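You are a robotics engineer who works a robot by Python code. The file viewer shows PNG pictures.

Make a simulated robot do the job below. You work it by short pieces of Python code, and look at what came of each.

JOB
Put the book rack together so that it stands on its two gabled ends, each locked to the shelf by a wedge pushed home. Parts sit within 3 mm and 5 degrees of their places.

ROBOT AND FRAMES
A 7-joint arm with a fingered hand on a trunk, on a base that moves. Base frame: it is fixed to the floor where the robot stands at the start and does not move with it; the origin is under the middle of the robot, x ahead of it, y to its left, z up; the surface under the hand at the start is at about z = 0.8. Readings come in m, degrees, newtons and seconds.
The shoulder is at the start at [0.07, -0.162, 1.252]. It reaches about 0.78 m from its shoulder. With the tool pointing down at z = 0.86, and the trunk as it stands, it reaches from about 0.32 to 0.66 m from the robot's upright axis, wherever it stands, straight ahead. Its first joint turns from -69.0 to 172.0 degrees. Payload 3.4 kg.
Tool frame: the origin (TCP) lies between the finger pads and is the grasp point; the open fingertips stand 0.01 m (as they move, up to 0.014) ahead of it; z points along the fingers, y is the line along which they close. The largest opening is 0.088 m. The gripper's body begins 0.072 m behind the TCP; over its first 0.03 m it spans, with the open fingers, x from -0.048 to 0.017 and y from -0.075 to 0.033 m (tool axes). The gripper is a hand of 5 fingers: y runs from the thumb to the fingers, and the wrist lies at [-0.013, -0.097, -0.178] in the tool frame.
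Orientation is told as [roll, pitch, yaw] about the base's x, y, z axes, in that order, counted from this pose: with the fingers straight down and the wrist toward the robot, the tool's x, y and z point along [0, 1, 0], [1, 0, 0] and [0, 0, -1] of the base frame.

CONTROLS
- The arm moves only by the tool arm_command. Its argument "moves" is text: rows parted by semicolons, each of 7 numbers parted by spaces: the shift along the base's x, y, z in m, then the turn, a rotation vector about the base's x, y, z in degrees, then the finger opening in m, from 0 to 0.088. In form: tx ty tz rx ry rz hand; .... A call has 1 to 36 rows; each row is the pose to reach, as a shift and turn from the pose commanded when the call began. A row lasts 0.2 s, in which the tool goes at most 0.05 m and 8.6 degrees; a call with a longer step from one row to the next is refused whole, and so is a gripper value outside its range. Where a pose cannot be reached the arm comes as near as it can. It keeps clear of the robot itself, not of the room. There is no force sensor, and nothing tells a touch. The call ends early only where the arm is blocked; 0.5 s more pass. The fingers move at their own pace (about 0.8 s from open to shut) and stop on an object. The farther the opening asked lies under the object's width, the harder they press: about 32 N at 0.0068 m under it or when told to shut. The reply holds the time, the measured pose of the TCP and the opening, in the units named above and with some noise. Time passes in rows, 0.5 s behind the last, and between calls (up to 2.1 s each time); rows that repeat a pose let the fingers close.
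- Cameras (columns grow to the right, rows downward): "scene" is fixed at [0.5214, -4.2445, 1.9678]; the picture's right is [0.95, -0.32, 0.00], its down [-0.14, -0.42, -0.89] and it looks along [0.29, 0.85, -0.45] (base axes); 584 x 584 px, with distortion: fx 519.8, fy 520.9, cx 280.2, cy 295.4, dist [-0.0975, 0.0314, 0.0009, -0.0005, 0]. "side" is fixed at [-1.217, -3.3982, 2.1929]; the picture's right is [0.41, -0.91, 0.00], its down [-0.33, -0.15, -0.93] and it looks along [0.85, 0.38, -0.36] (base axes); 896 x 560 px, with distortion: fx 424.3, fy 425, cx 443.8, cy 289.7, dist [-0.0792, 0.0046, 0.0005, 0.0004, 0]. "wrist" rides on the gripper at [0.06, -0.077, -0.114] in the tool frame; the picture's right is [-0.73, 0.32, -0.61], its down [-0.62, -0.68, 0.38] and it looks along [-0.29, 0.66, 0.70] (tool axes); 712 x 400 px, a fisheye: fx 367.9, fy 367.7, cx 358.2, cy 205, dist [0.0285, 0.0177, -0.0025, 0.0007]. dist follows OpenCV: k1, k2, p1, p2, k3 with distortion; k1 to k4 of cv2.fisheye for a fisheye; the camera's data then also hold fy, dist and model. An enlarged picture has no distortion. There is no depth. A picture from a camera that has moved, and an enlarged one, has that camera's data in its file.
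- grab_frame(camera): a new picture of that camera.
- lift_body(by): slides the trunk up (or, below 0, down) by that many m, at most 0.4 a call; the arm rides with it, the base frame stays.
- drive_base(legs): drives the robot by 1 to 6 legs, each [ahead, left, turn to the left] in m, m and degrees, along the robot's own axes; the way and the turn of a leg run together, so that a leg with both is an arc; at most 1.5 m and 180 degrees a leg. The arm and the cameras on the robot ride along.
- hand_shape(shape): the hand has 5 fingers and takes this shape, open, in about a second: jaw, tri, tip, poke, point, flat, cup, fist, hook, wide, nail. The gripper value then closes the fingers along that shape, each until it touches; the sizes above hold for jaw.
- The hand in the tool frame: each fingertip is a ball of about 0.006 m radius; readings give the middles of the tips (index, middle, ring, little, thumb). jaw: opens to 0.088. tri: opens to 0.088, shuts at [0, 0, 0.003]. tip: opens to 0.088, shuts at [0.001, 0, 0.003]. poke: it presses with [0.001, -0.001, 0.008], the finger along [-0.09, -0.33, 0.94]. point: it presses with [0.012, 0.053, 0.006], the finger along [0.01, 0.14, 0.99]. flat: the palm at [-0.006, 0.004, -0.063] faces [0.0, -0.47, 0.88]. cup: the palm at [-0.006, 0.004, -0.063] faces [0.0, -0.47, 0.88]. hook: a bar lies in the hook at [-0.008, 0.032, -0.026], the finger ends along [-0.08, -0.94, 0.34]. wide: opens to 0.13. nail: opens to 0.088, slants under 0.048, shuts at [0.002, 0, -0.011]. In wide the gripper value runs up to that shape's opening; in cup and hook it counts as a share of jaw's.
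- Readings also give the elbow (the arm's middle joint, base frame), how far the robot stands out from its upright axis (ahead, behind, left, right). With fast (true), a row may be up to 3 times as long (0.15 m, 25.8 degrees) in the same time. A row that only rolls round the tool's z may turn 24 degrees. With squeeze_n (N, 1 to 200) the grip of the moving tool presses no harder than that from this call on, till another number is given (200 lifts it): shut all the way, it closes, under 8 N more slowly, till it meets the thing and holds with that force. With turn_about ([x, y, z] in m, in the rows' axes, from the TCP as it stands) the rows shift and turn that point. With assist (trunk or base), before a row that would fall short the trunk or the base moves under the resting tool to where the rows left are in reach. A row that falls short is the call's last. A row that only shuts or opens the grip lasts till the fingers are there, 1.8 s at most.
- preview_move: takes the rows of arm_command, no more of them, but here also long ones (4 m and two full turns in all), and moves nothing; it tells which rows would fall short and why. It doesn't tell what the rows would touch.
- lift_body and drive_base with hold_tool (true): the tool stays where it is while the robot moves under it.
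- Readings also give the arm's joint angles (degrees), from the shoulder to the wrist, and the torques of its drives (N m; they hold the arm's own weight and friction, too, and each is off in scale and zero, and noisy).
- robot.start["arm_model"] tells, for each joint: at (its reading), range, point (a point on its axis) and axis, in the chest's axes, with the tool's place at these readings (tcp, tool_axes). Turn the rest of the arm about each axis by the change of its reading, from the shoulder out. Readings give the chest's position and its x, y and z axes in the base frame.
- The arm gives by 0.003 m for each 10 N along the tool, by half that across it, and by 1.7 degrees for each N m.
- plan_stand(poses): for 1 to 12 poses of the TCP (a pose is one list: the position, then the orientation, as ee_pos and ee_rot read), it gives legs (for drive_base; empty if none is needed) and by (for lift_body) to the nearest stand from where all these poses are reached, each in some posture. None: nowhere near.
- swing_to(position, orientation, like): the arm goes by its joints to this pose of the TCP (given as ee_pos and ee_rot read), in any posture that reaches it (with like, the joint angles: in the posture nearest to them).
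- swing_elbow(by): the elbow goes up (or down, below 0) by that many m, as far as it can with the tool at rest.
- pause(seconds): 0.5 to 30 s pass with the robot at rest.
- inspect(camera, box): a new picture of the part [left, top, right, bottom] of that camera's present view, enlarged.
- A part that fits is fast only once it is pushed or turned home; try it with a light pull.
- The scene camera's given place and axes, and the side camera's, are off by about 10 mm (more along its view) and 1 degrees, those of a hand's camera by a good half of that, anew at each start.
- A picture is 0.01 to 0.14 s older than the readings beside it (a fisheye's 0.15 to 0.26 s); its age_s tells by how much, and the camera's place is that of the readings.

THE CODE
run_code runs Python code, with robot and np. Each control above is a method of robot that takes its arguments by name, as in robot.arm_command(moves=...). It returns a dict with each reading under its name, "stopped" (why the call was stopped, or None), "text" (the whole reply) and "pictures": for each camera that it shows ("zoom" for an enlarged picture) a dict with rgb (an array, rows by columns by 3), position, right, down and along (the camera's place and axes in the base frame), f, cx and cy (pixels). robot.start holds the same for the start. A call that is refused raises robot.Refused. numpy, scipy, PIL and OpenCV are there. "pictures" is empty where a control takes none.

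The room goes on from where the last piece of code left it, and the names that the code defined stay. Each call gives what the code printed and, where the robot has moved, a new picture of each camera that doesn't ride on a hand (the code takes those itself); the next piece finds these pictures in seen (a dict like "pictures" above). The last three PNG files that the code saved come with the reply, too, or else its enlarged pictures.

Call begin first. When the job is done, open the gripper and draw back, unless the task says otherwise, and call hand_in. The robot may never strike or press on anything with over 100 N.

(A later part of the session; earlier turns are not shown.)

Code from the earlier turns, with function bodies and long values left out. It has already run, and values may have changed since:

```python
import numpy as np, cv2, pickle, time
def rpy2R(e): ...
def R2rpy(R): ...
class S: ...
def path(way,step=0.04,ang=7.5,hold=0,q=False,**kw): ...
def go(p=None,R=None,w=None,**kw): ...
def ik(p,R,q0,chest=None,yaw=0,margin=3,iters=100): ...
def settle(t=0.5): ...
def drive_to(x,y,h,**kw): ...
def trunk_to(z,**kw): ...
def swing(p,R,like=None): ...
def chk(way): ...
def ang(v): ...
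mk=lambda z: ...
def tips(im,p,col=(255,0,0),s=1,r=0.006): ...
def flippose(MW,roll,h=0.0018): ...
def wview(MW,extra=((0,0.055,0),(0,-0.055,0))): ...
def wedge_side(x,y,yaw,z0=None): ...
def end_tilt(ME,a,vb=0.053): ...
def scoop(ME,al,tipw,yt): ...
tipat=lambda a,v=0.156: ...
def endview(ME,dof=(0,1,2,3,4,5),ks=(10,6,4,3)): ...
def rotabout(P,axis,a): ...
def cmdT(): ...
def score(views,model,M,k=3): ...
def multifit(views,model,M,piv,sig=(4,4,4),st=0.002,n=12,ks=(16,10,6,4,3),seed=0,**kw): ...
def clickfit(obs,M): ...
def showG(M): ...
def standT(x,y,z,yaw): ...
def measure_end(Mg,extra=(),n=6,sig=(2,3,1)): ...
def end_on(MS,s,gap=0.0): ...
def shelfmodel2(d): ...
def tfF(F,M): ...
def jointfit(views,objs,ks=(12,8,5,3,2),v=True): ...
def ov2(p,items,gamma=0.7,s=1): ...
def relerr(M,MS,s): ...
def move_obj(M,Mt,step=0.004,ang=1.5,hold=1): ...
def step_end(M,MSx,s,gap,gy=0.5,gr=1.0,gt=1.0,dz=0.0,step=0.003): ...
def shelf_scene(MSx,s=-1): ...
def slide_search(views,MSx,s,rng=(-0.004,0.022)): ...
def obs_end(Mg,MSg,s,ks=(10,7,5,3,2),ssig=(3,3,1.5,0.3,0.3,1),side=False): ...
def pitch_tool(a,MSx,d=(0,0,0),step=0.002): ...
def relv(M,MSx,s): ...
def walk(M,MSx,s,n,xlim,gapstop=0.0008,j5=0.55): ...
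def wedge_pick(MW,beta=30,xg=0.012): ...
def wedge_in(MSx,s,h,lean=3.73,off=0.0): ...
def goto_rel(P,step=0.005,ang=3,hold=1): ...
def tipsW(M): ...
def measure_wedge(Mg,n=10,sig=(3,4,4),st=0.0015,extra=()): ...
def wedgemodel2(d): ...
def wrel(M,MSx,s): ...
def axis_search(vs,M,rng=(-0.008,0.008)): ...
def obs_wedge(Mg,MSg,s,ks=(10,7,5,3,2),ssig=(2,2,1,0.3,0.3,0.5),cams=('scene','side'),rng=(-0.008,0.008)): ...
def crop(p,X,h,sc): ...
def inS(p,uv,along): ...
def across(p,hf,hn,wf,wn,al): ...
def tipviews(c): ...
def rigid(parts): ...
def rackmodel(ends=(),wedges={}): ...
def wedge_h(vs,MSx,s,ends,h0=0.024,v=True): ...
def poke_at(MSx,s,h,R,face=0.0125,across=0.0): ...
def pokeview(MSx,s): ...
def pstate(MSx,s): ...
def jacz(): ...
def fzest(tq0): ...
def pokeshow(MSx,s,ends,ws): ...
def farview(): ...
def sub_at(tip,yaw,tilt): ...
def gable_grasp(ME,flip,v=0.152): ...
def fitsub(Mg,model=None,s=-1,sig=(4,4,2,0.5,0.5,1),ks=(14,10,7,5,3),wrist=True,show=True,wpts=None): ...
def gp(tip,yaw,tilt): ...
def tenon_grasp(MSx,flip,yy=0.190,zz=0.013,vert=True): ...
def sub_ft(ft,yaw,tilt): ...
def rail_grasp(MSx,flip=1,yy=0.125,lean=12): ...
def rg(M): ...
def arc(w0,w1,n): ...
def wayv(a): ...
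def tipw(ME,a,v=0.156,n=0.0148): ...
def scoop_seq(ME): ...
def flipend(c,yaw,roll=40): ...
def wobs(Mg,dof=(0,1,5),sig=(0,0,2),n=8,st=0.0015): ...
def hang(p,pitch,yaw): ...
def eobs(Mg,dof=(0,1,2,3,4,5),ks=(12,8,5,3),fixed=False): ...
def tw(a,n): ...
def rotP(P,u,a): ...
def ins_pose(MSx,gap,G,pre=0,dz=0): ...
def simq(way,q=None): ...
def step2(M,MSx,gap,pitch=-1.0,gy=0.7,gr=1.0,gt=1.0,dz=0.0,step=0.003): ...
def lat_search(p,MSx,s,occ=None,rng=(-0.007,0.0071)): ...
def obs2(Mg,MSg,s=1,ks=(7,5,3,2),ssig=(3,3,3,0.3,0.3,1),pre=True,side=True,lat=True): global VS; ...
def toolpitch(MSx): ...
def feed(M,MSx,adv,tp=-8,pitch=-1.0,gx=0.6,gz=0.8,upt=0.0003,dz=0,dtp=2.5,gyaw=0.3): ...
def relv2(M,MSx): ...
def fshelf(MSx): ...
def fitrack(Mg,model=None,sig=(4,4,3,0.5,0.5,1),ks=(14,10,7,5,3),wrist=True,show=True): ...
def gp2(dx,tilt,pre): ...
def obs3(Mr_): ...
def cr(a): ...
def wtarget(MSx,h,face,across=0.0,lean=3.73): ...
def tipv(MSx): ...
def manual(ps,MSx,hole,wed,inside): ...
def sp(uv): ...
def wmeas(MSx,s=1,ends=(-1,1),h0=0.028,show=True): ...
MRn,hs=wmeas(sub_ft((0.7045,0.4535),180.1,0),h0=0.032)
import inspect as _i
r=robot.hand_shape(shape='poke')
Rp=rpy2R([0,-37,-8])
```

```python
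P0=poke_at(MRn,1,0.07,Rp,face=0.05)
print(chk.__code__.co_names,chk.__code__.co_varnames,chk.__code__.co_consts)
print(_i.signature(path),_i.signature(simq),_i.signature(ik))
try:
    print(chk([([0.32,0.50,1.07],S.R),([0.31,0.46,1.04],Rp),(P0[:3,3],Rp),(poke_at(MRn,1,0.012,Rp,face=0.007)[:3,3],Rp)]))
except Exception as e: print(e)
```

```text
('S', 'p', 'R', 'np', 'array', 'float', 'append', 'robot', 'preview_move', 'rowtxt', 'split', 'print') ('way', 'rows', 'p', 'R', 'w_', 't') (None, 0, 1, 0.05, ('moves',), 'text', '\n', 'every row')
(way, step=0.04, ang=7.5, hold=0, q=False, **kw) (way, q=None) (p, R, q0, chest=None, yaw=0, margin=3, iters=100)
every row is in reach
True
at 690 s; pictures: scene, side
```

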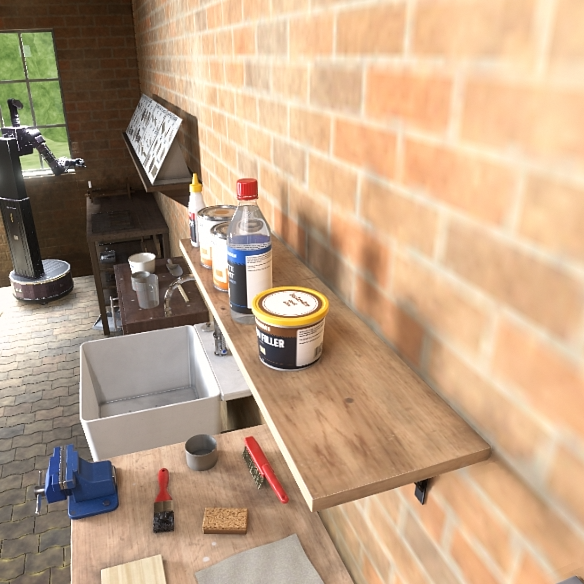

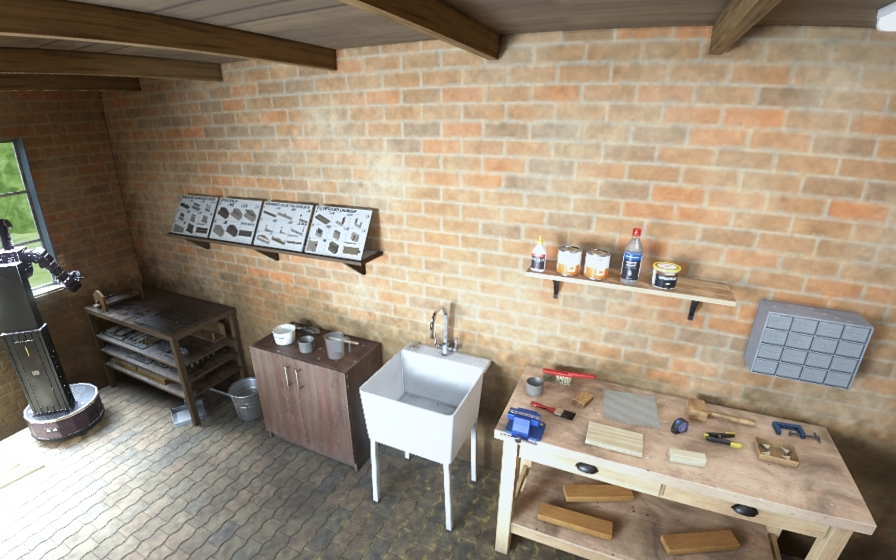

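```python
go([0.33,0.52,1.08])
go([0.31,0.46,1.05],Rp)
print(S.last['stopped'])
if not S.last['stopped'] and np.linalg.norm(np.array(S.last['ee_pos'])-S.p)<0.01:
    go(P0[:3,3]+[-0.01,0,0.01],Rp)
    go(P0[:3,3],Rp)
    MP,hs=wmeas(MRn,1,h0=0.029); print(hs); print(MP.round(4))
```

```text
t 691.0 pos [0.3292, 0.5202, 1.0805] rot [-70.1, -4.7, 72.8] w 0.0001 stop None 
  q [-8.3, 30.8, -31.1, 124.8, -50.4, -67.9, -0.2] tq [3.86, 2.92, 2.42, 3.74, -0.61, 0.16, -0.02] elb [0.1143, 0.2125, 1.1238] base [-0.143, 0.3918, 45.0] chest [-0.1377, 0.3883, 1.4008]
  err mm [-0.8  0.2  0.5] deg [-0.0295 -0.0952 -0.0082]
t 693.9 pos [0.3092, 0.4587, 1.0499] rot [-0.1, -36.7, -8.1] w 0.0001 stop None 
  q [-20.0, 2.4, -9.4, 123.9, -67.2, -68.9, 67.6] tq [2.15, -0.07, -0.01, 4.16, -0.7, 0.12, -0.02] elb [-0.0249, 0.2594, 1.0993] base [-0.143, 0.3918, 45.0] chest [-0.1382, 0.3885, 1.4009]
  err mm [-0.8 -1.3 -0.1] deg [-0.0372  0.3082 -0.16  ]
None
t 695.1 pos [0.3232, 0.4519, 0.9514] rot [-0.5, -36.8, -8.0] w 0.0001 stop None 
  q [-17.9, 7.1, -11.1, 100.9, -72.7, -64.5, 91.0] tq [1.69, 0.73, 0.94, 3.99, -0.58, -0.06, -0.01] elb [0.0019, 0.252, 1.0986] base [-0.143, 0.3918, 45.0] chest [-0.138, 0.3887, 1.4009]
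  err mm [ 0.1963 -0.025   0.4442] deg [-0.3681  0.2537 -0.3002]
t 695.8 pos [0.3338, 0.4511, 0.9395] rot [-0.2, -36.8, -7.8] w 0.0001 stop None 
  q [-15.9, 9.5, -12.7, 97.3, -71.3, -65.5, 93.8] tq [2.84, 1.13, 0.87, 3.79, -0.59, -0.05, -0.01] elb [0.0184, 0.2533, 1.0995] base [-0.143, 0.3918, 45.0] chest [-0.1377, 0.3864, 1.3999]
  err mm [ 0.7963 -0.825  -1.4558] deg [-0.1309  0.2201  0.0799]
wedge head above tenon 30.2 mm (score 28)
wedge head above tenon 29.7 mm (score 58)
wedge head above tenon 29.9 mm (score 77)
[np.float64(0.030159963645080758), np.float64(0.02969686214587245), np.float64(0.029921509981700883)]
[[-0.0025 -1.      0.0031  0.555 ]
 [ 1.     -0.0025  0.0001  0.4554]
 [-0.0001  0.0031  1.      0.843 ]
 [ 0.      0.      0.      1.    ]]
at 696 s; pictures: scene, side, m.png
```

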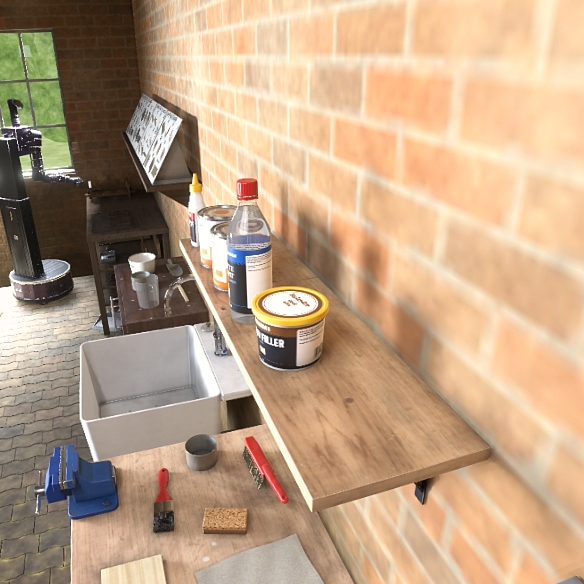

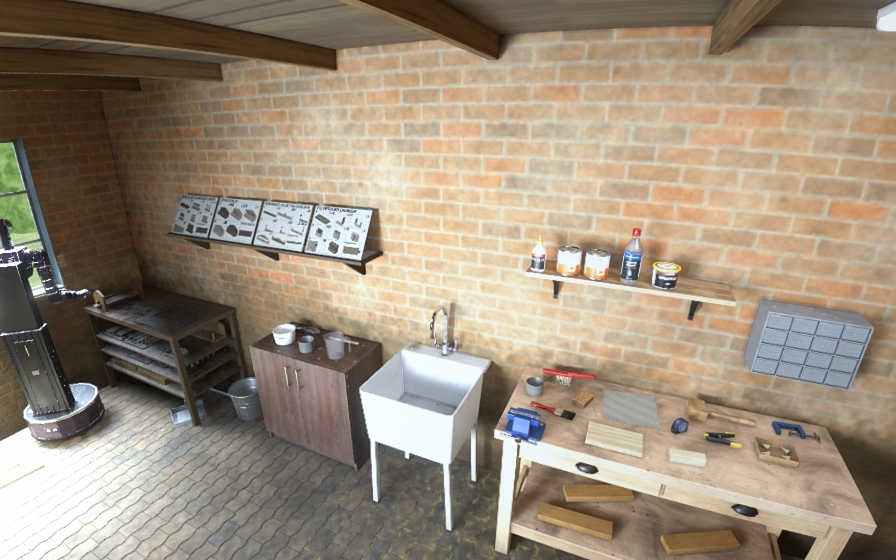

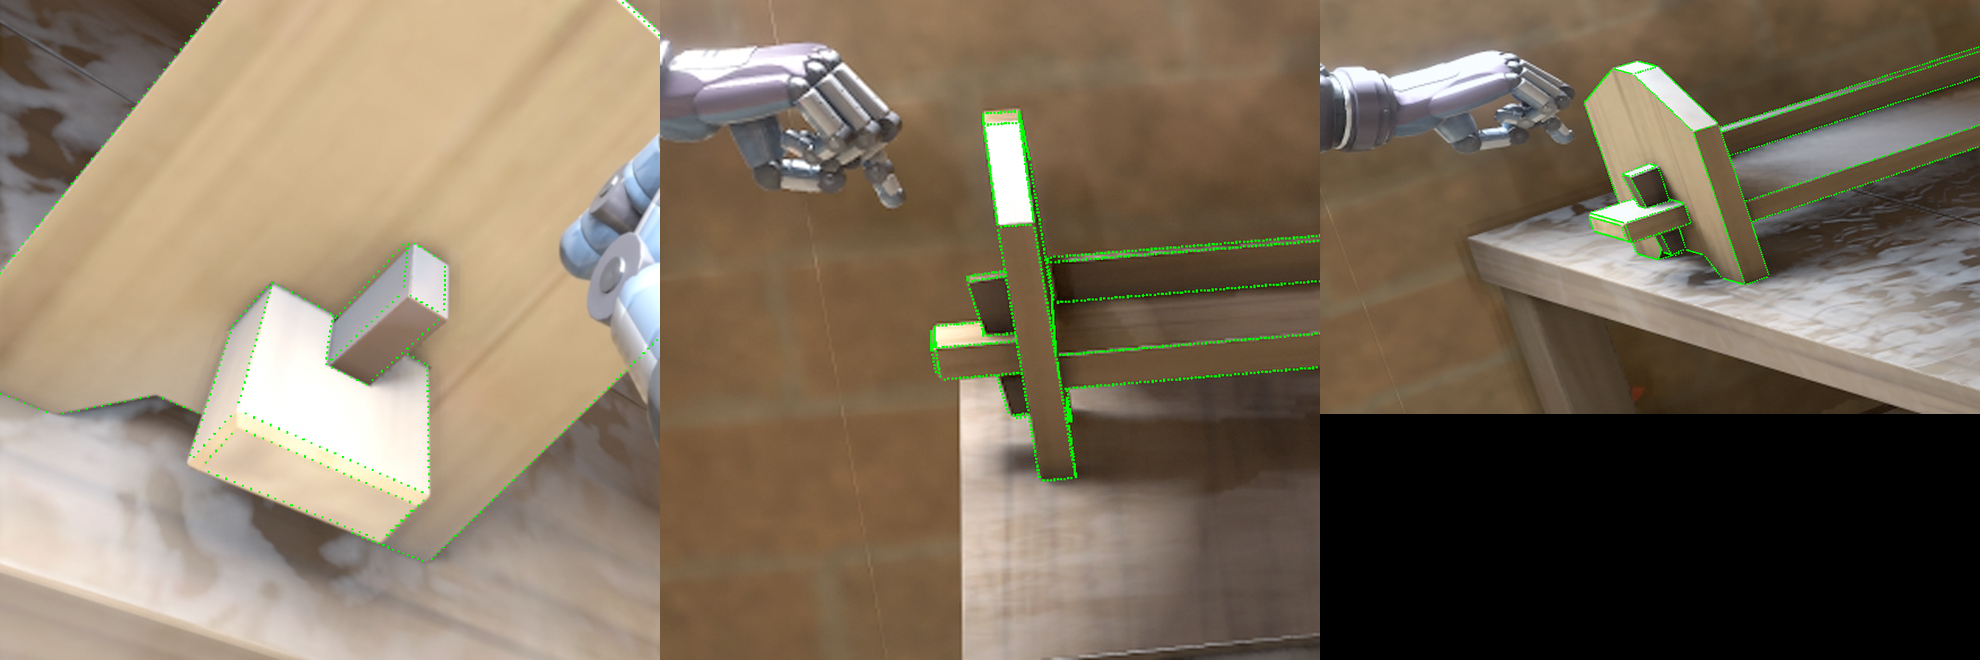

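```python
P=poke_at(MP,1,0.045,Rp,face=0.025); go(P[:3,3],Rp,step=0.02,q=True)
P=poke_at(MP,1,0.035,Rp,face=0.015); go(P[:3,3],Rp,step=0.01)
settle(0.5)
pstate(MP,1)
MP2,hs=wmeas(MP,1,h0=0.029,show=False); print(MP2[:3,3]-MP[:3,3]); pstate(MP2,1)
vs=pokeshow(MP2,1,(-1,1),{1:0.0298})
```

```text
t 697.4 pos [0.3682, 0.4537, 0.9044] rot [-0.3, -36.8, -7.9] w 0.0001 stop None 
  q [-8.8, 13.1, -15.1, 83.4, -69.9, -63.8, 102.5] tq [3.79, 2.57, 1.44, 3.74, -0.61, -0.18, -0.04] elb [0.0567, 0.2662, 1.0983] base [-0.143, 0.3918, 45.0] chest [-0.1371, 0.3863, 1.4009]
  err mm [-0.914  -0.0363  0.1014] deg [-0.2099  0.2313 -0.0801]
ball: across 1.4 face 17.0 h 36.3 | tq [3.23, 2.37, 1.17, 3.94, -0.66, -0.2, 0.03] [0.0027, 0.0006, 0.0019]
wedge head above tenon 30.6 mm (score 26)
wedge head above tenon 30.0 mm (score 48)
wedge head above tenon 30.1 mm (score 79)
[-0.0022  0.0001  0.0029]
ball: across 0.7 face 14.8 h 33.7 | tq [3.23, 2.37, 1.17, 3.94, -0.66, -0.2, 0.03] [0.0027, 0.0006, 0.0019]
at 698 s; pictures: scene, side, m.png
```

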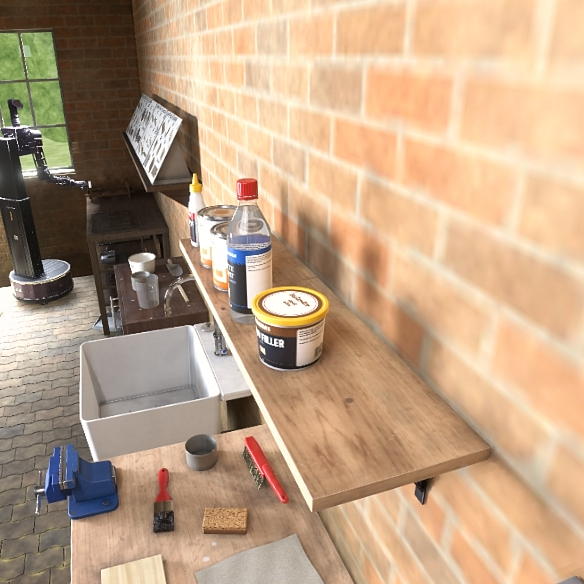

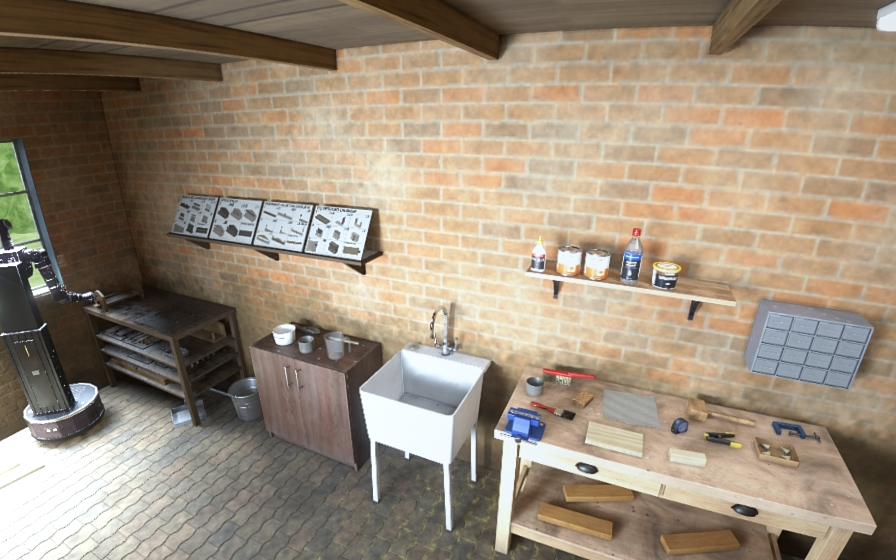

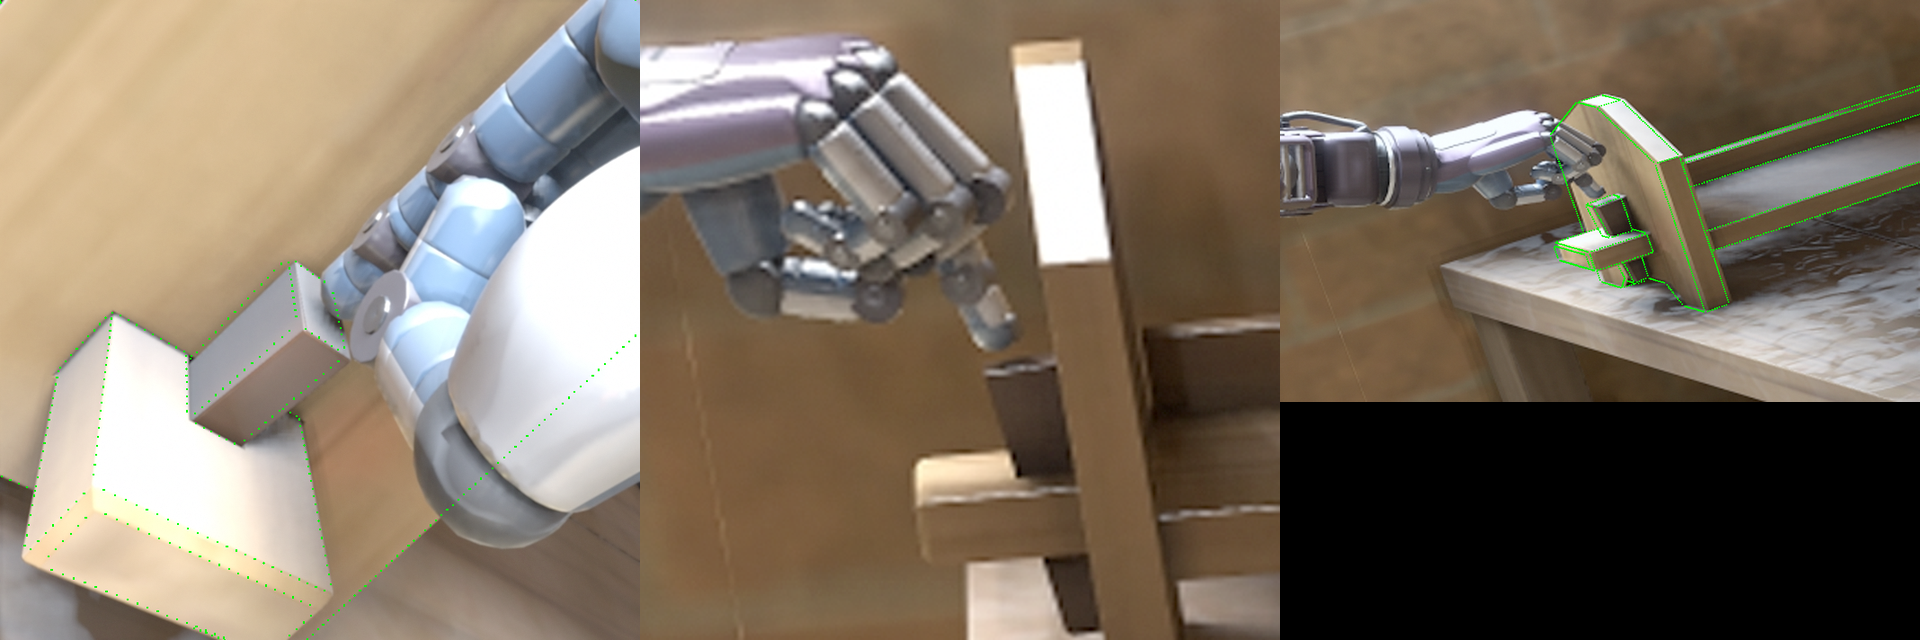

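```python
tqs=[]
for i in range(3):
    settle(0.5); tqs.append(S.last['joint torques'])
tq0=np.mean(tqs,axis=0)
hp,fp=0.032,0.0135
def pstep(n,dh=0.0016,df=0.0005,fmax=24):
    global hp,fp
    for i in range(n):
        hp-=dh; fp-=df
        P=poke_at(MP2,1,hp,Rp,face=fp); go(P[:3,3],Rp,q=True)
        F=fzest(tq0); print('cmd h %.1f f %.1f'%(hp*1e3,fp*1e3),'F',F.round(1),end=' '); pstate(MP2,1)
        if abs(F[2])>fmax or S.last['stopped']: break
go(poke_at(MP2,1,hp,Rp,face=fp)[:3,3],Rp,q=True)
pstep(6)
vs=pokeshow(MP2,1,(-1,1),{1:0.027})
```

```text
cmd h 30.4 f 13.0 F [-0.9  0.3  0.8] ball: across 1.4 face 14.5 h 31.7 | tq [3.68, 1.83, 0.78, 3.81, -0.7, -0.19, 0.02] [0.0027, 0.0006, 0.0019]
cmd h 28.8 f 12.5 F [ 1.9  0.3 -0.5] ball: across 0.9 face 13.9 h 30.5 | tq [3.9, 2.84, 1.3, 3.43, -0.71, -0.14, 0.06] [0.0027, 0.0006, 0.0019]
cmd h 27.2 f 12.0 F [-0.   0.2  0.1] ball: across 1.6 face 12.1 h 29.0 | tq [3.83, 1.91, 0.99, 3.49, -0.66, -0.2, 0.05] [0.0027, 0.0006, 0.0019]
cmd h 25.6 f 11.5 F [-0.1  0.3 -0.8] ball: across 1.9 face 13.9 h 27.8 | tq [3.51, 1.57, 0.88, 3.11, -0.51, -0.14, 0.04] [0.0027, 0.0006, 0.0019]
cmd h 24.0 f 11.0 F [ 0.5  0.2 -3.6] ball: across 2.4 face 13.9 h 26.9 | tq [3.07, 1.69, 0.65, 2.69, -0.09, -0.05, 0.0] [0.0027, 0.0006, 0.0019]
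cmd h 22.4 f 10.5 F [ 1.1 -0.1 -2.9] ball: across 0.2 face 12.2 h 24.5 | tq [3.51, 1.76, 1.12, 2.84, -0.24, -0.13, -0.01] [0.0012, 0.0021, 0.003]
at 703 s; pictures: scene, side, m.png
```

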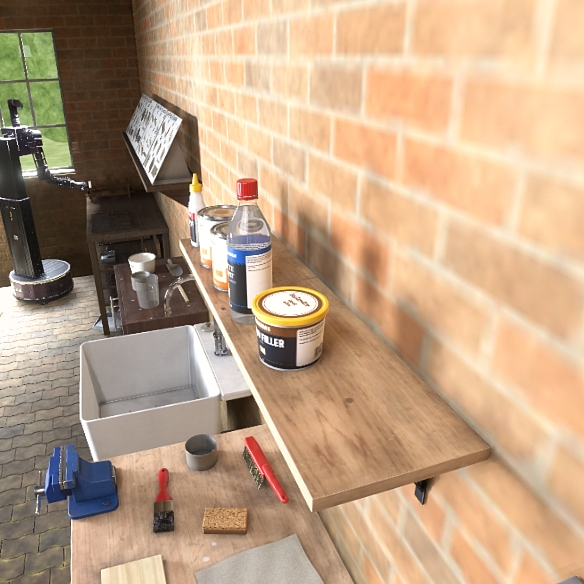

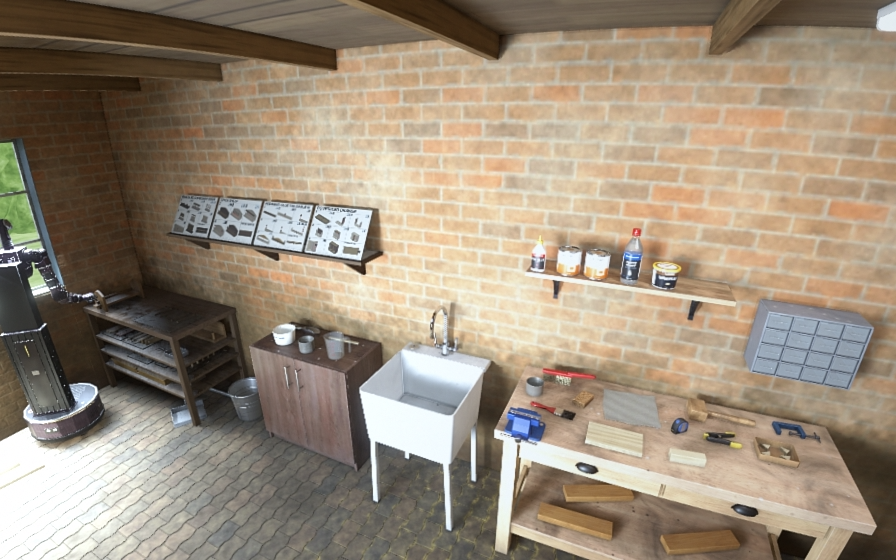

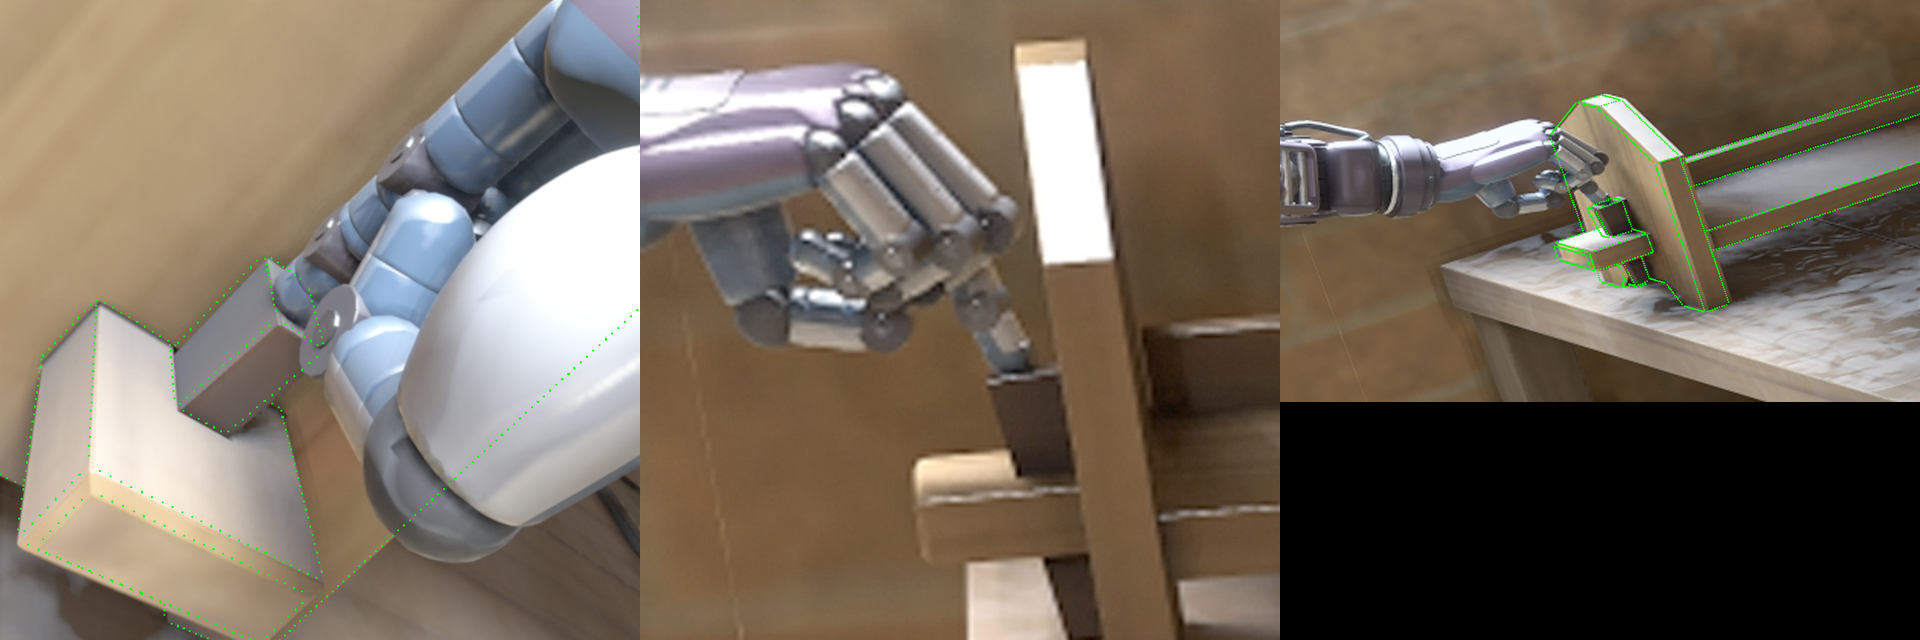

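```python
pstep(6)
vs=pokeshow(MP2,1,(-1,1),{1:0.025})
print([wedge_h([v],MP2,1,(-1,1),h0=0.025) for v in vs[1:]])
```

```text
cmd h 20.8 f 10.0 F [ 2.  -0.1 -4.6] ball: across 2.3 face 13.2 h 24.7 | tq [2.52, 2.35, 1.18, 2.36, -0.08, -0.04, -0.05] [0.0017, 0.0001, 0.002]
cmd h 19.2 f 9.5 F [ 2.1 -0.2 -5. ] ball: across 1.0 face 11.3 h 20.3 | tq [2.41, 2.36, 1.12, 2.21, -0.02, -0.03, -0.05] [0.0025, 0.0002, 0.0038]
cmd h 17.6 f 9.0 F [ 2.6  0.5 -8.9] ball: across 1.7 face 13.2 h 21.4 | tq [1.97, 1.36, 0.75, 1.16, 0.55, 0.26, -0.04] [0.0022, -0.0008, 0.0016]
cmd h 16.0 f 8.5 F [  3.6  -0.3 -11.1] ball: across 1.5 face 12.9 h 21.3 | tq [1.09, 1.93, 0.91, 0.47, 0.83, 0.22, -0.1] [0.0022, -0.0008, 0.0016]
cmd h 14.4 f 8.0 F [  2.4   0.3 -11.6] ball: across 1.7 face 12.8 h 21.1 | tq [1.37, 0.99, 0.12, 0.02, 0.98, 0.35, -0.11] [0.0022, -0.0008, 0.0016]
cmd h 12.8 f 7.5 F [  5.7  -1.2 -15.5] ball: across 2.2 face 10.9 h 20.0 | tq [0.87, 1.94, 1.11, -1.06, 1.41, 0.23, -0.17] [0.0021, 0.0017, 0.0037]
wedge head above tenon 24.0 mm (score 43)
wedge head above tenon 25.1 mm (score 52)
[np.float64(0.02402316334454776), np.float64(0.025079346827348623)]
at 706 s; pictures: scene, side, m.png
```

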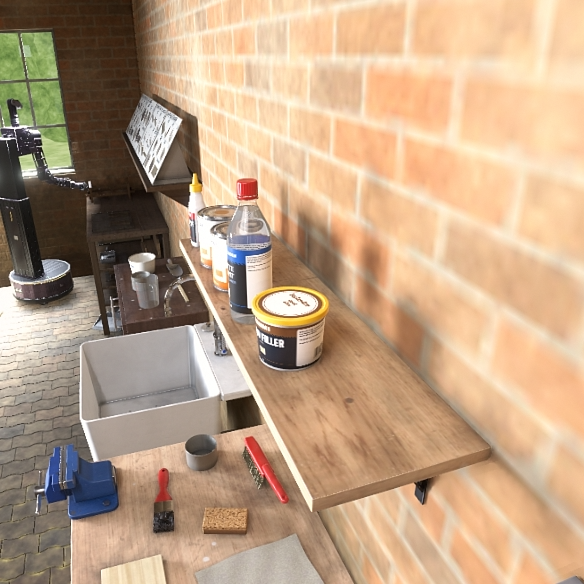

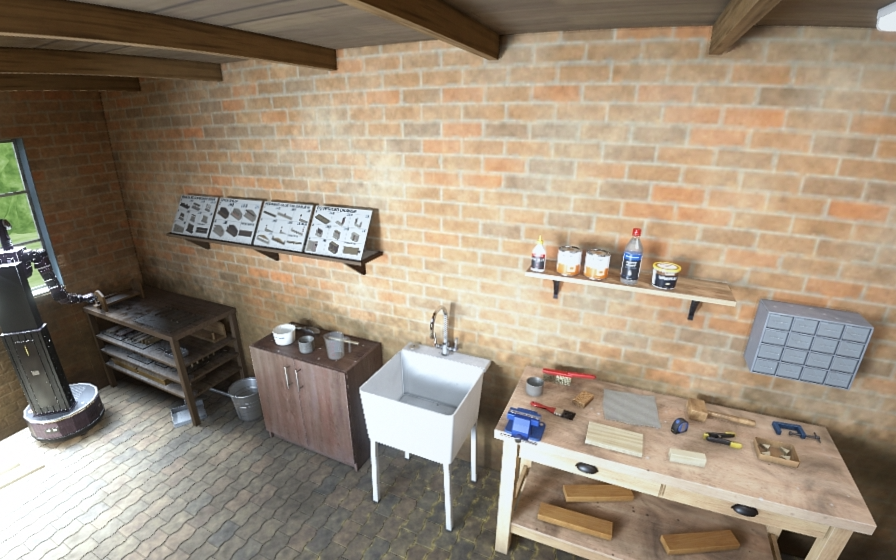

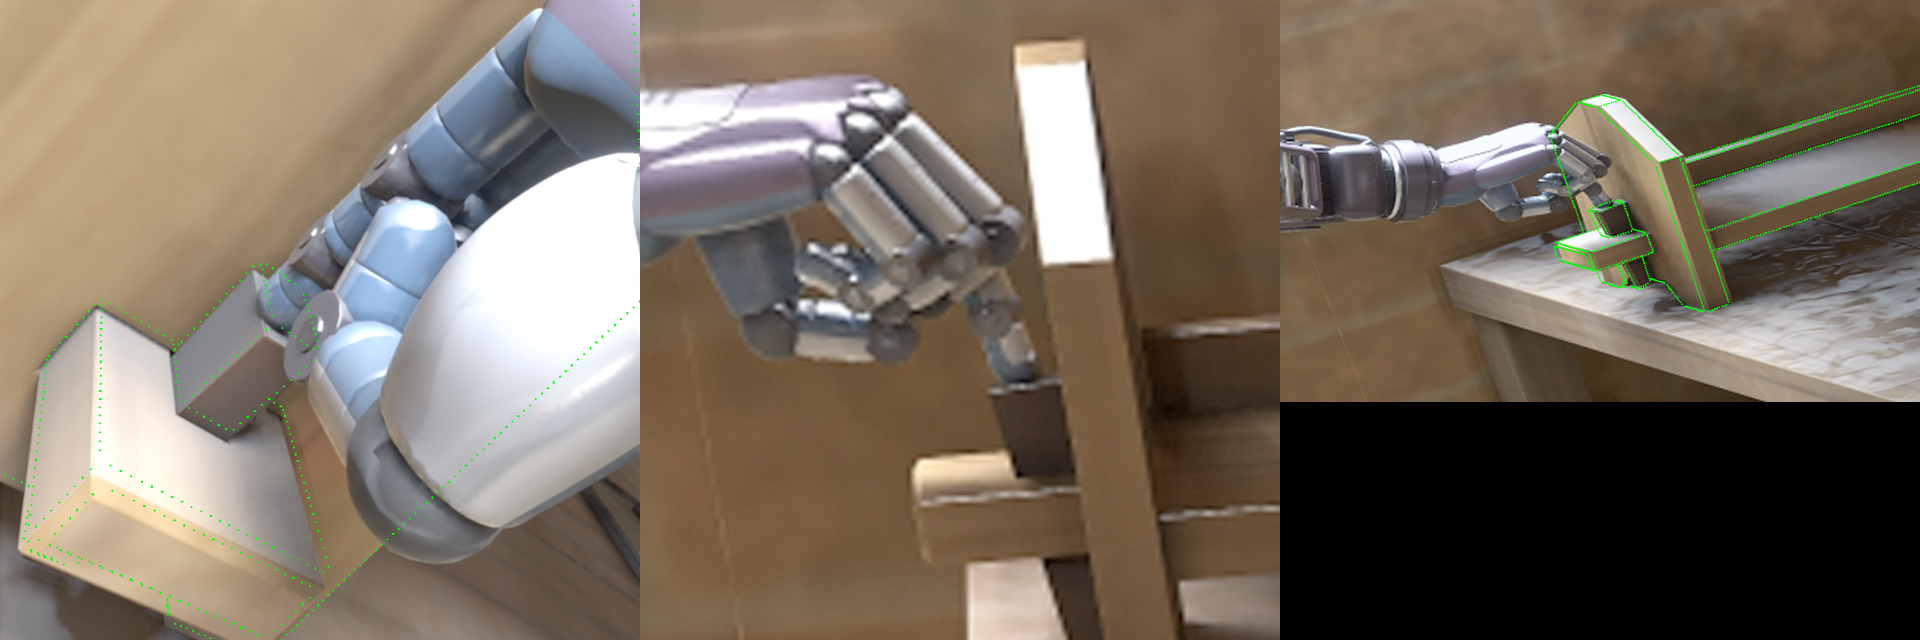

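```python
pstep(6,fmax=24)
vs=pokeshow(MP2,1,(-1,1),{1:0.024})
print([wedge_h([v],MP2,1,(-1,1),h0=0.024) for v in vs[1:]])
```

```text
cmd h 11.2 f 7.0 F [  6.3   0.1 -19. ] ball: across 2.4 face 11.0 h 19.5 | tq [0.39, 1.13, 0.62, -1.88, 1.86, 0.66, -0.18] [0.0021, 0.0017, 0.0037]
cmd h 9.6 f 6.5 F [  5.5   0.8 -21.3] ball: across 2.4 face 10.7 h 19.6 | tq [-0.17, 0.31, -0.14, -2.28, 2.27, 0.92, -0.17] [0.0021, 0.0017, 0.0037]
cmd h 8.0 f 6.0 F [  8.9   1.2 -25.1] ball: across 2.3 face 10.5 h 19.6 | tq [-0.86, 1.06, 0.41, -3.1, 2.58, 1.22, -0.23] [0.0021, 0.0017, 0.0037]
wedge head above tenon 24.0 mm (score 42)
wedge head above tenon 25.3 mm (score 55)
[np.float64(0.02403846841374694), np.float64(0.025270306207225972)]
at 708 s; pictures: scene, side, m.png
```

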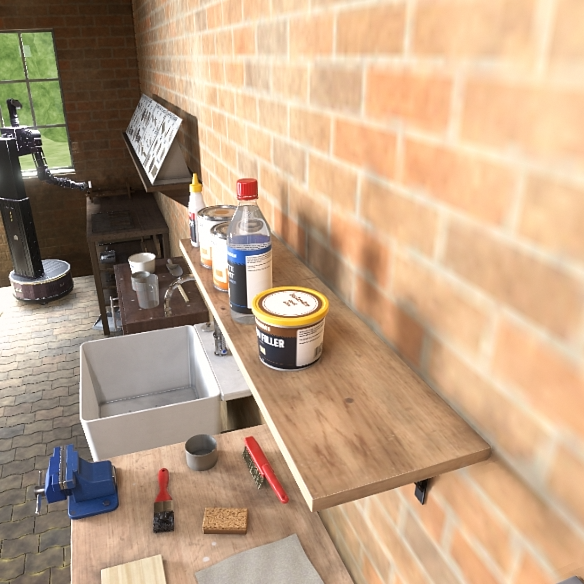

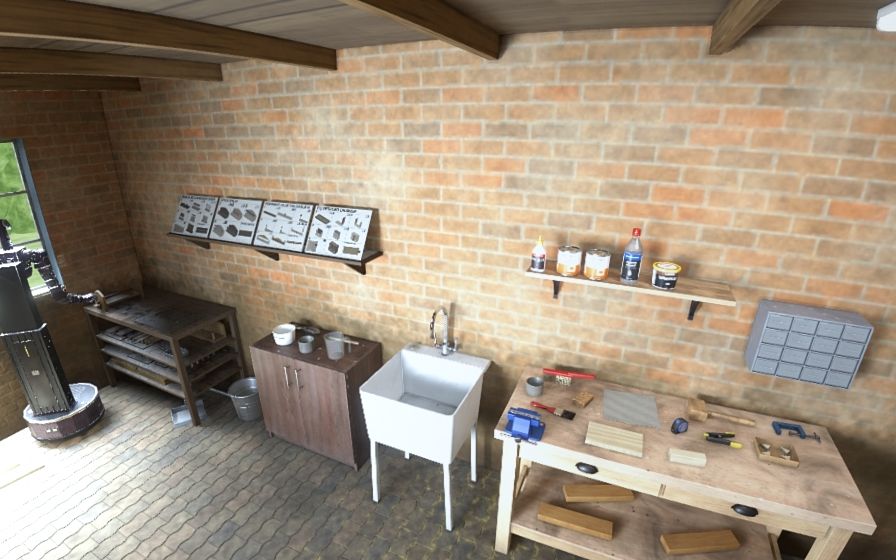

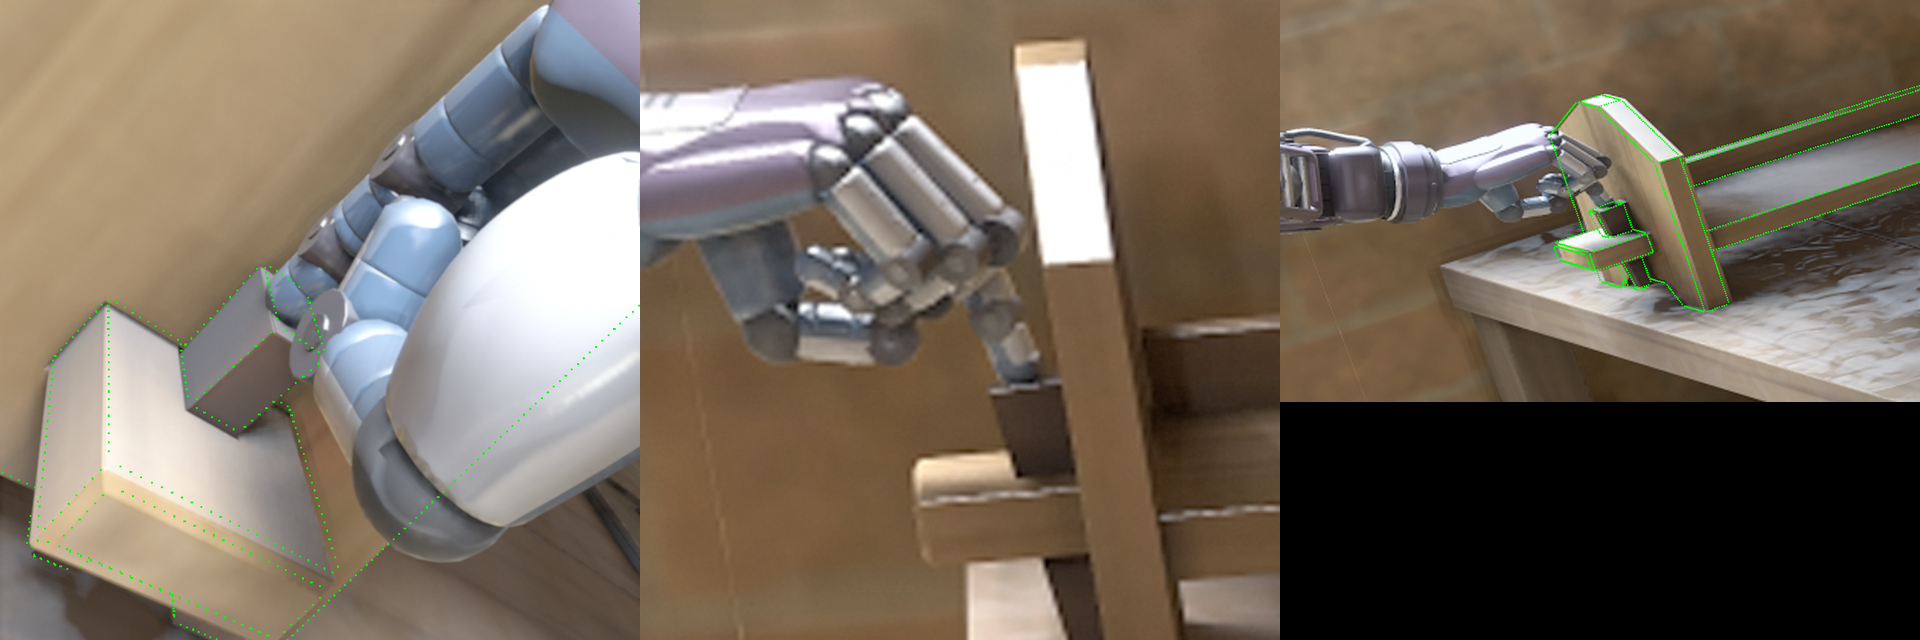

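```python
for i in range(5):
    pstep(1,df=0.0004,fmax=40)
    t=np.array(S.last['fingertips'][0]); F=fzest(tq0)
    if abs(F[2])>35 or np.linalg.norm(t-[0.0021,0.0005,0.003])>0.005: break
vs=pokeshow(MP2,1,(-1,1),{1:0.024})
print([wedge_h([v],MP2,1,(-1,1),h0=0.024) for v in vs[1:]])
```

```text
cmd h 6.4 f 5.6 F [ 11.2   1.3 -29.2] ball: across 2.9 face 10.0 h 20.1 | tq [-1.09, 1.12, 0.43, -4.26, 3.06, 1.44, -0.26] [0.0021, 0.0017, 0.0037]
cmd h 4.8 f 5.2 F [ 10.4   0.5 -31.5] ball: across 2.9 face 10.0 h 19.4 | tq [-2.31, 0.46, 0.5, -5.0, 3.49, 1.43, -0.27] [0.0021, 0.0017, 0.0037]
cmd h 3.2 f 4.8 F [  7.5   0.5 -34.9] ball: across 3.8 face 10.7 h 17.4 | tq [-4.34, -0.6, -0.93, -5.77, 4.23, 1.65, -0.43] [0.0023, 0.0003, 0.0033]
cmd h 1.6 f 4.4 F [  8.    1.3 -38.2] ball: across 3.8 face 10.7 h 18.2 | tq [-5.1, -1.9, -1.1, -7.19, 4.63, 2.03, -0.38] [0.0024, 0.0005, 0.0025]
wedge head above tenon 23.5 mm (score 40)
wedge head above tenon 24.0 mm (score 58)
[np.float64(0.023544425610264194), np.float64(0.02404451052161147)]
at 710 s; pictures: scene, side, m.png
```

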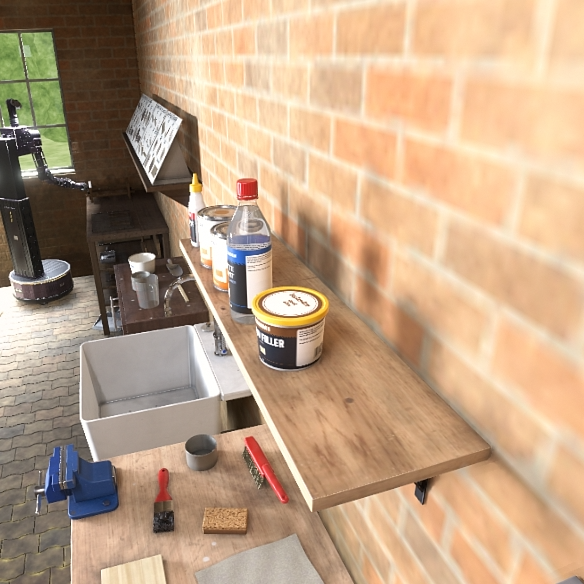

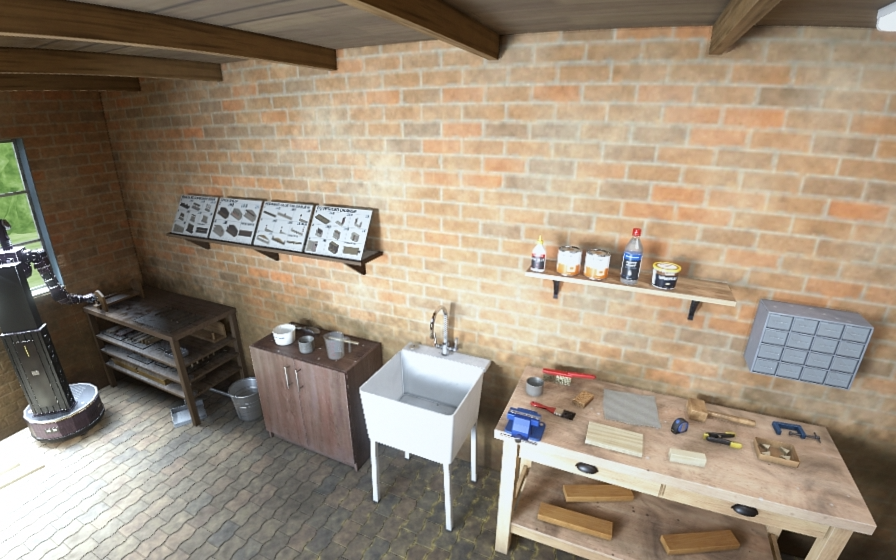

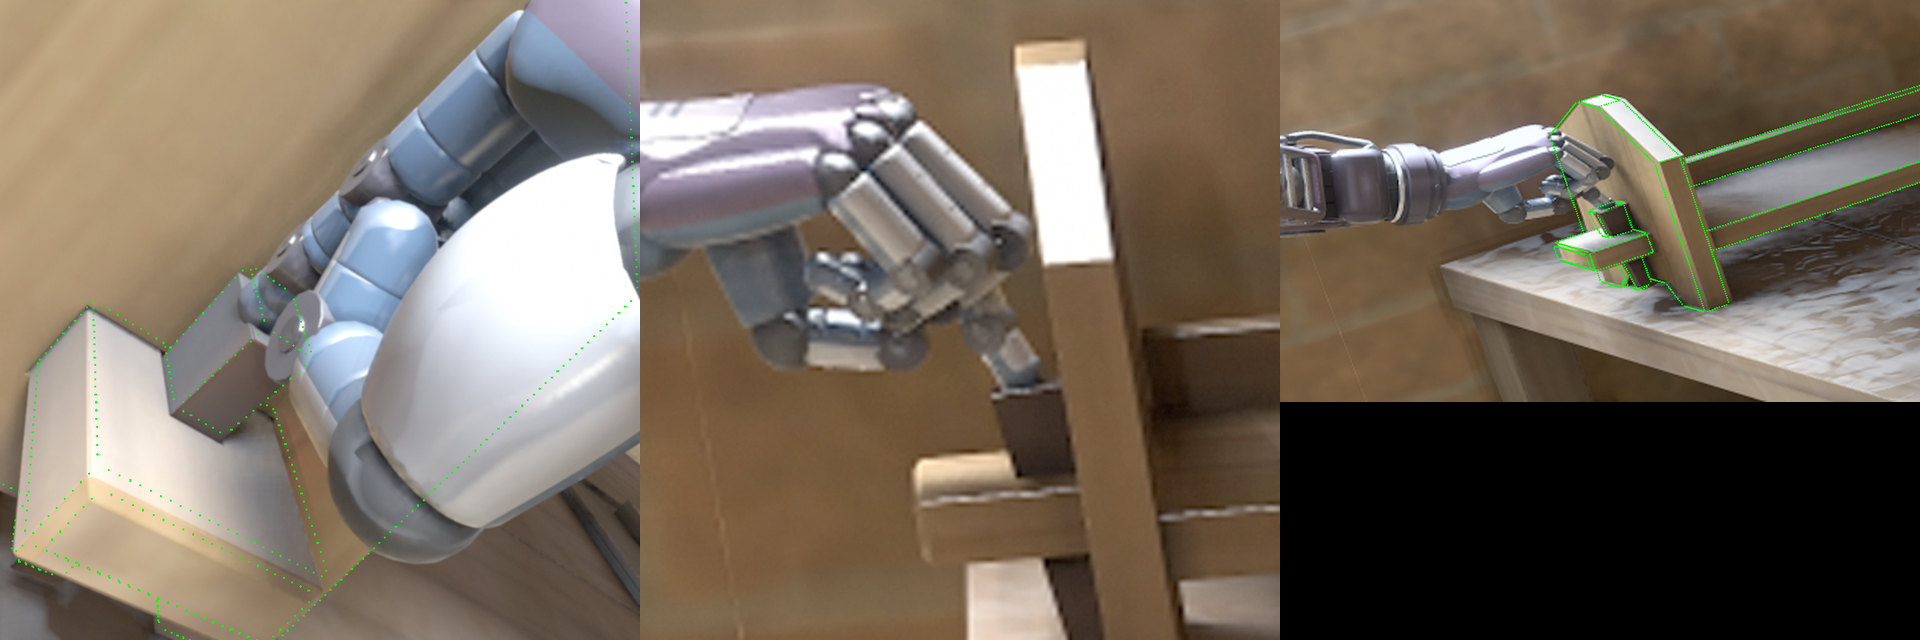

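```python
way=[]
for h,f in ((0.008,0.006),(0.016,0.0085),(0.024,0.011),(0.034,0.015),(0.05,0.03),(0.07,0.05)):
    way.append((poke_at(MP2,1,h,Rp,face=f)[:3,3],Rp))
for p,R in way[:4]:
    go(p,R,step=0.004,q=True); print(fzest(tq0).round(1),S.last['fingertips'][0])
for p,R in way[4:]:
    go(p,R,step=0.02,q=True)
settle(0.5)
MP3,hs=wmeas(MP2,1,h0=0.024); print(hs); print(MP3.round(4))
```

```text
[  4.8  -1.  -26.2] [0.0019, 0.0, 0.0022]
[-0.7 -1.2 -7.5] [0.0026, -0.0019, 0.0019]
[0.1 0.  0. ] [0.002, -0.0003, 0.0017]
[-0.7 -0.4  0.5] [0.002, -0.0003, 0.0017]
wedge head above tenon 23.0 mm (score 56)
wedge head above tenon 23.9 mm (score 55)
wedge head above tenon 23.7 mm (score 84)
[np.float64(0.022990277951111266), np.float64(0.023854944269220663), np.float64(0.02366898901790056)]
[[-0.003  -1.      0.0031  0.5533]
 [ 1.     -0.003   0.0012  0.4567]
 [-0.0012  0.0032  1.      0.8447]
 [ 0.      0.      0.      1.    ]]
at 716 s; pictures: scene, side, m.png
```

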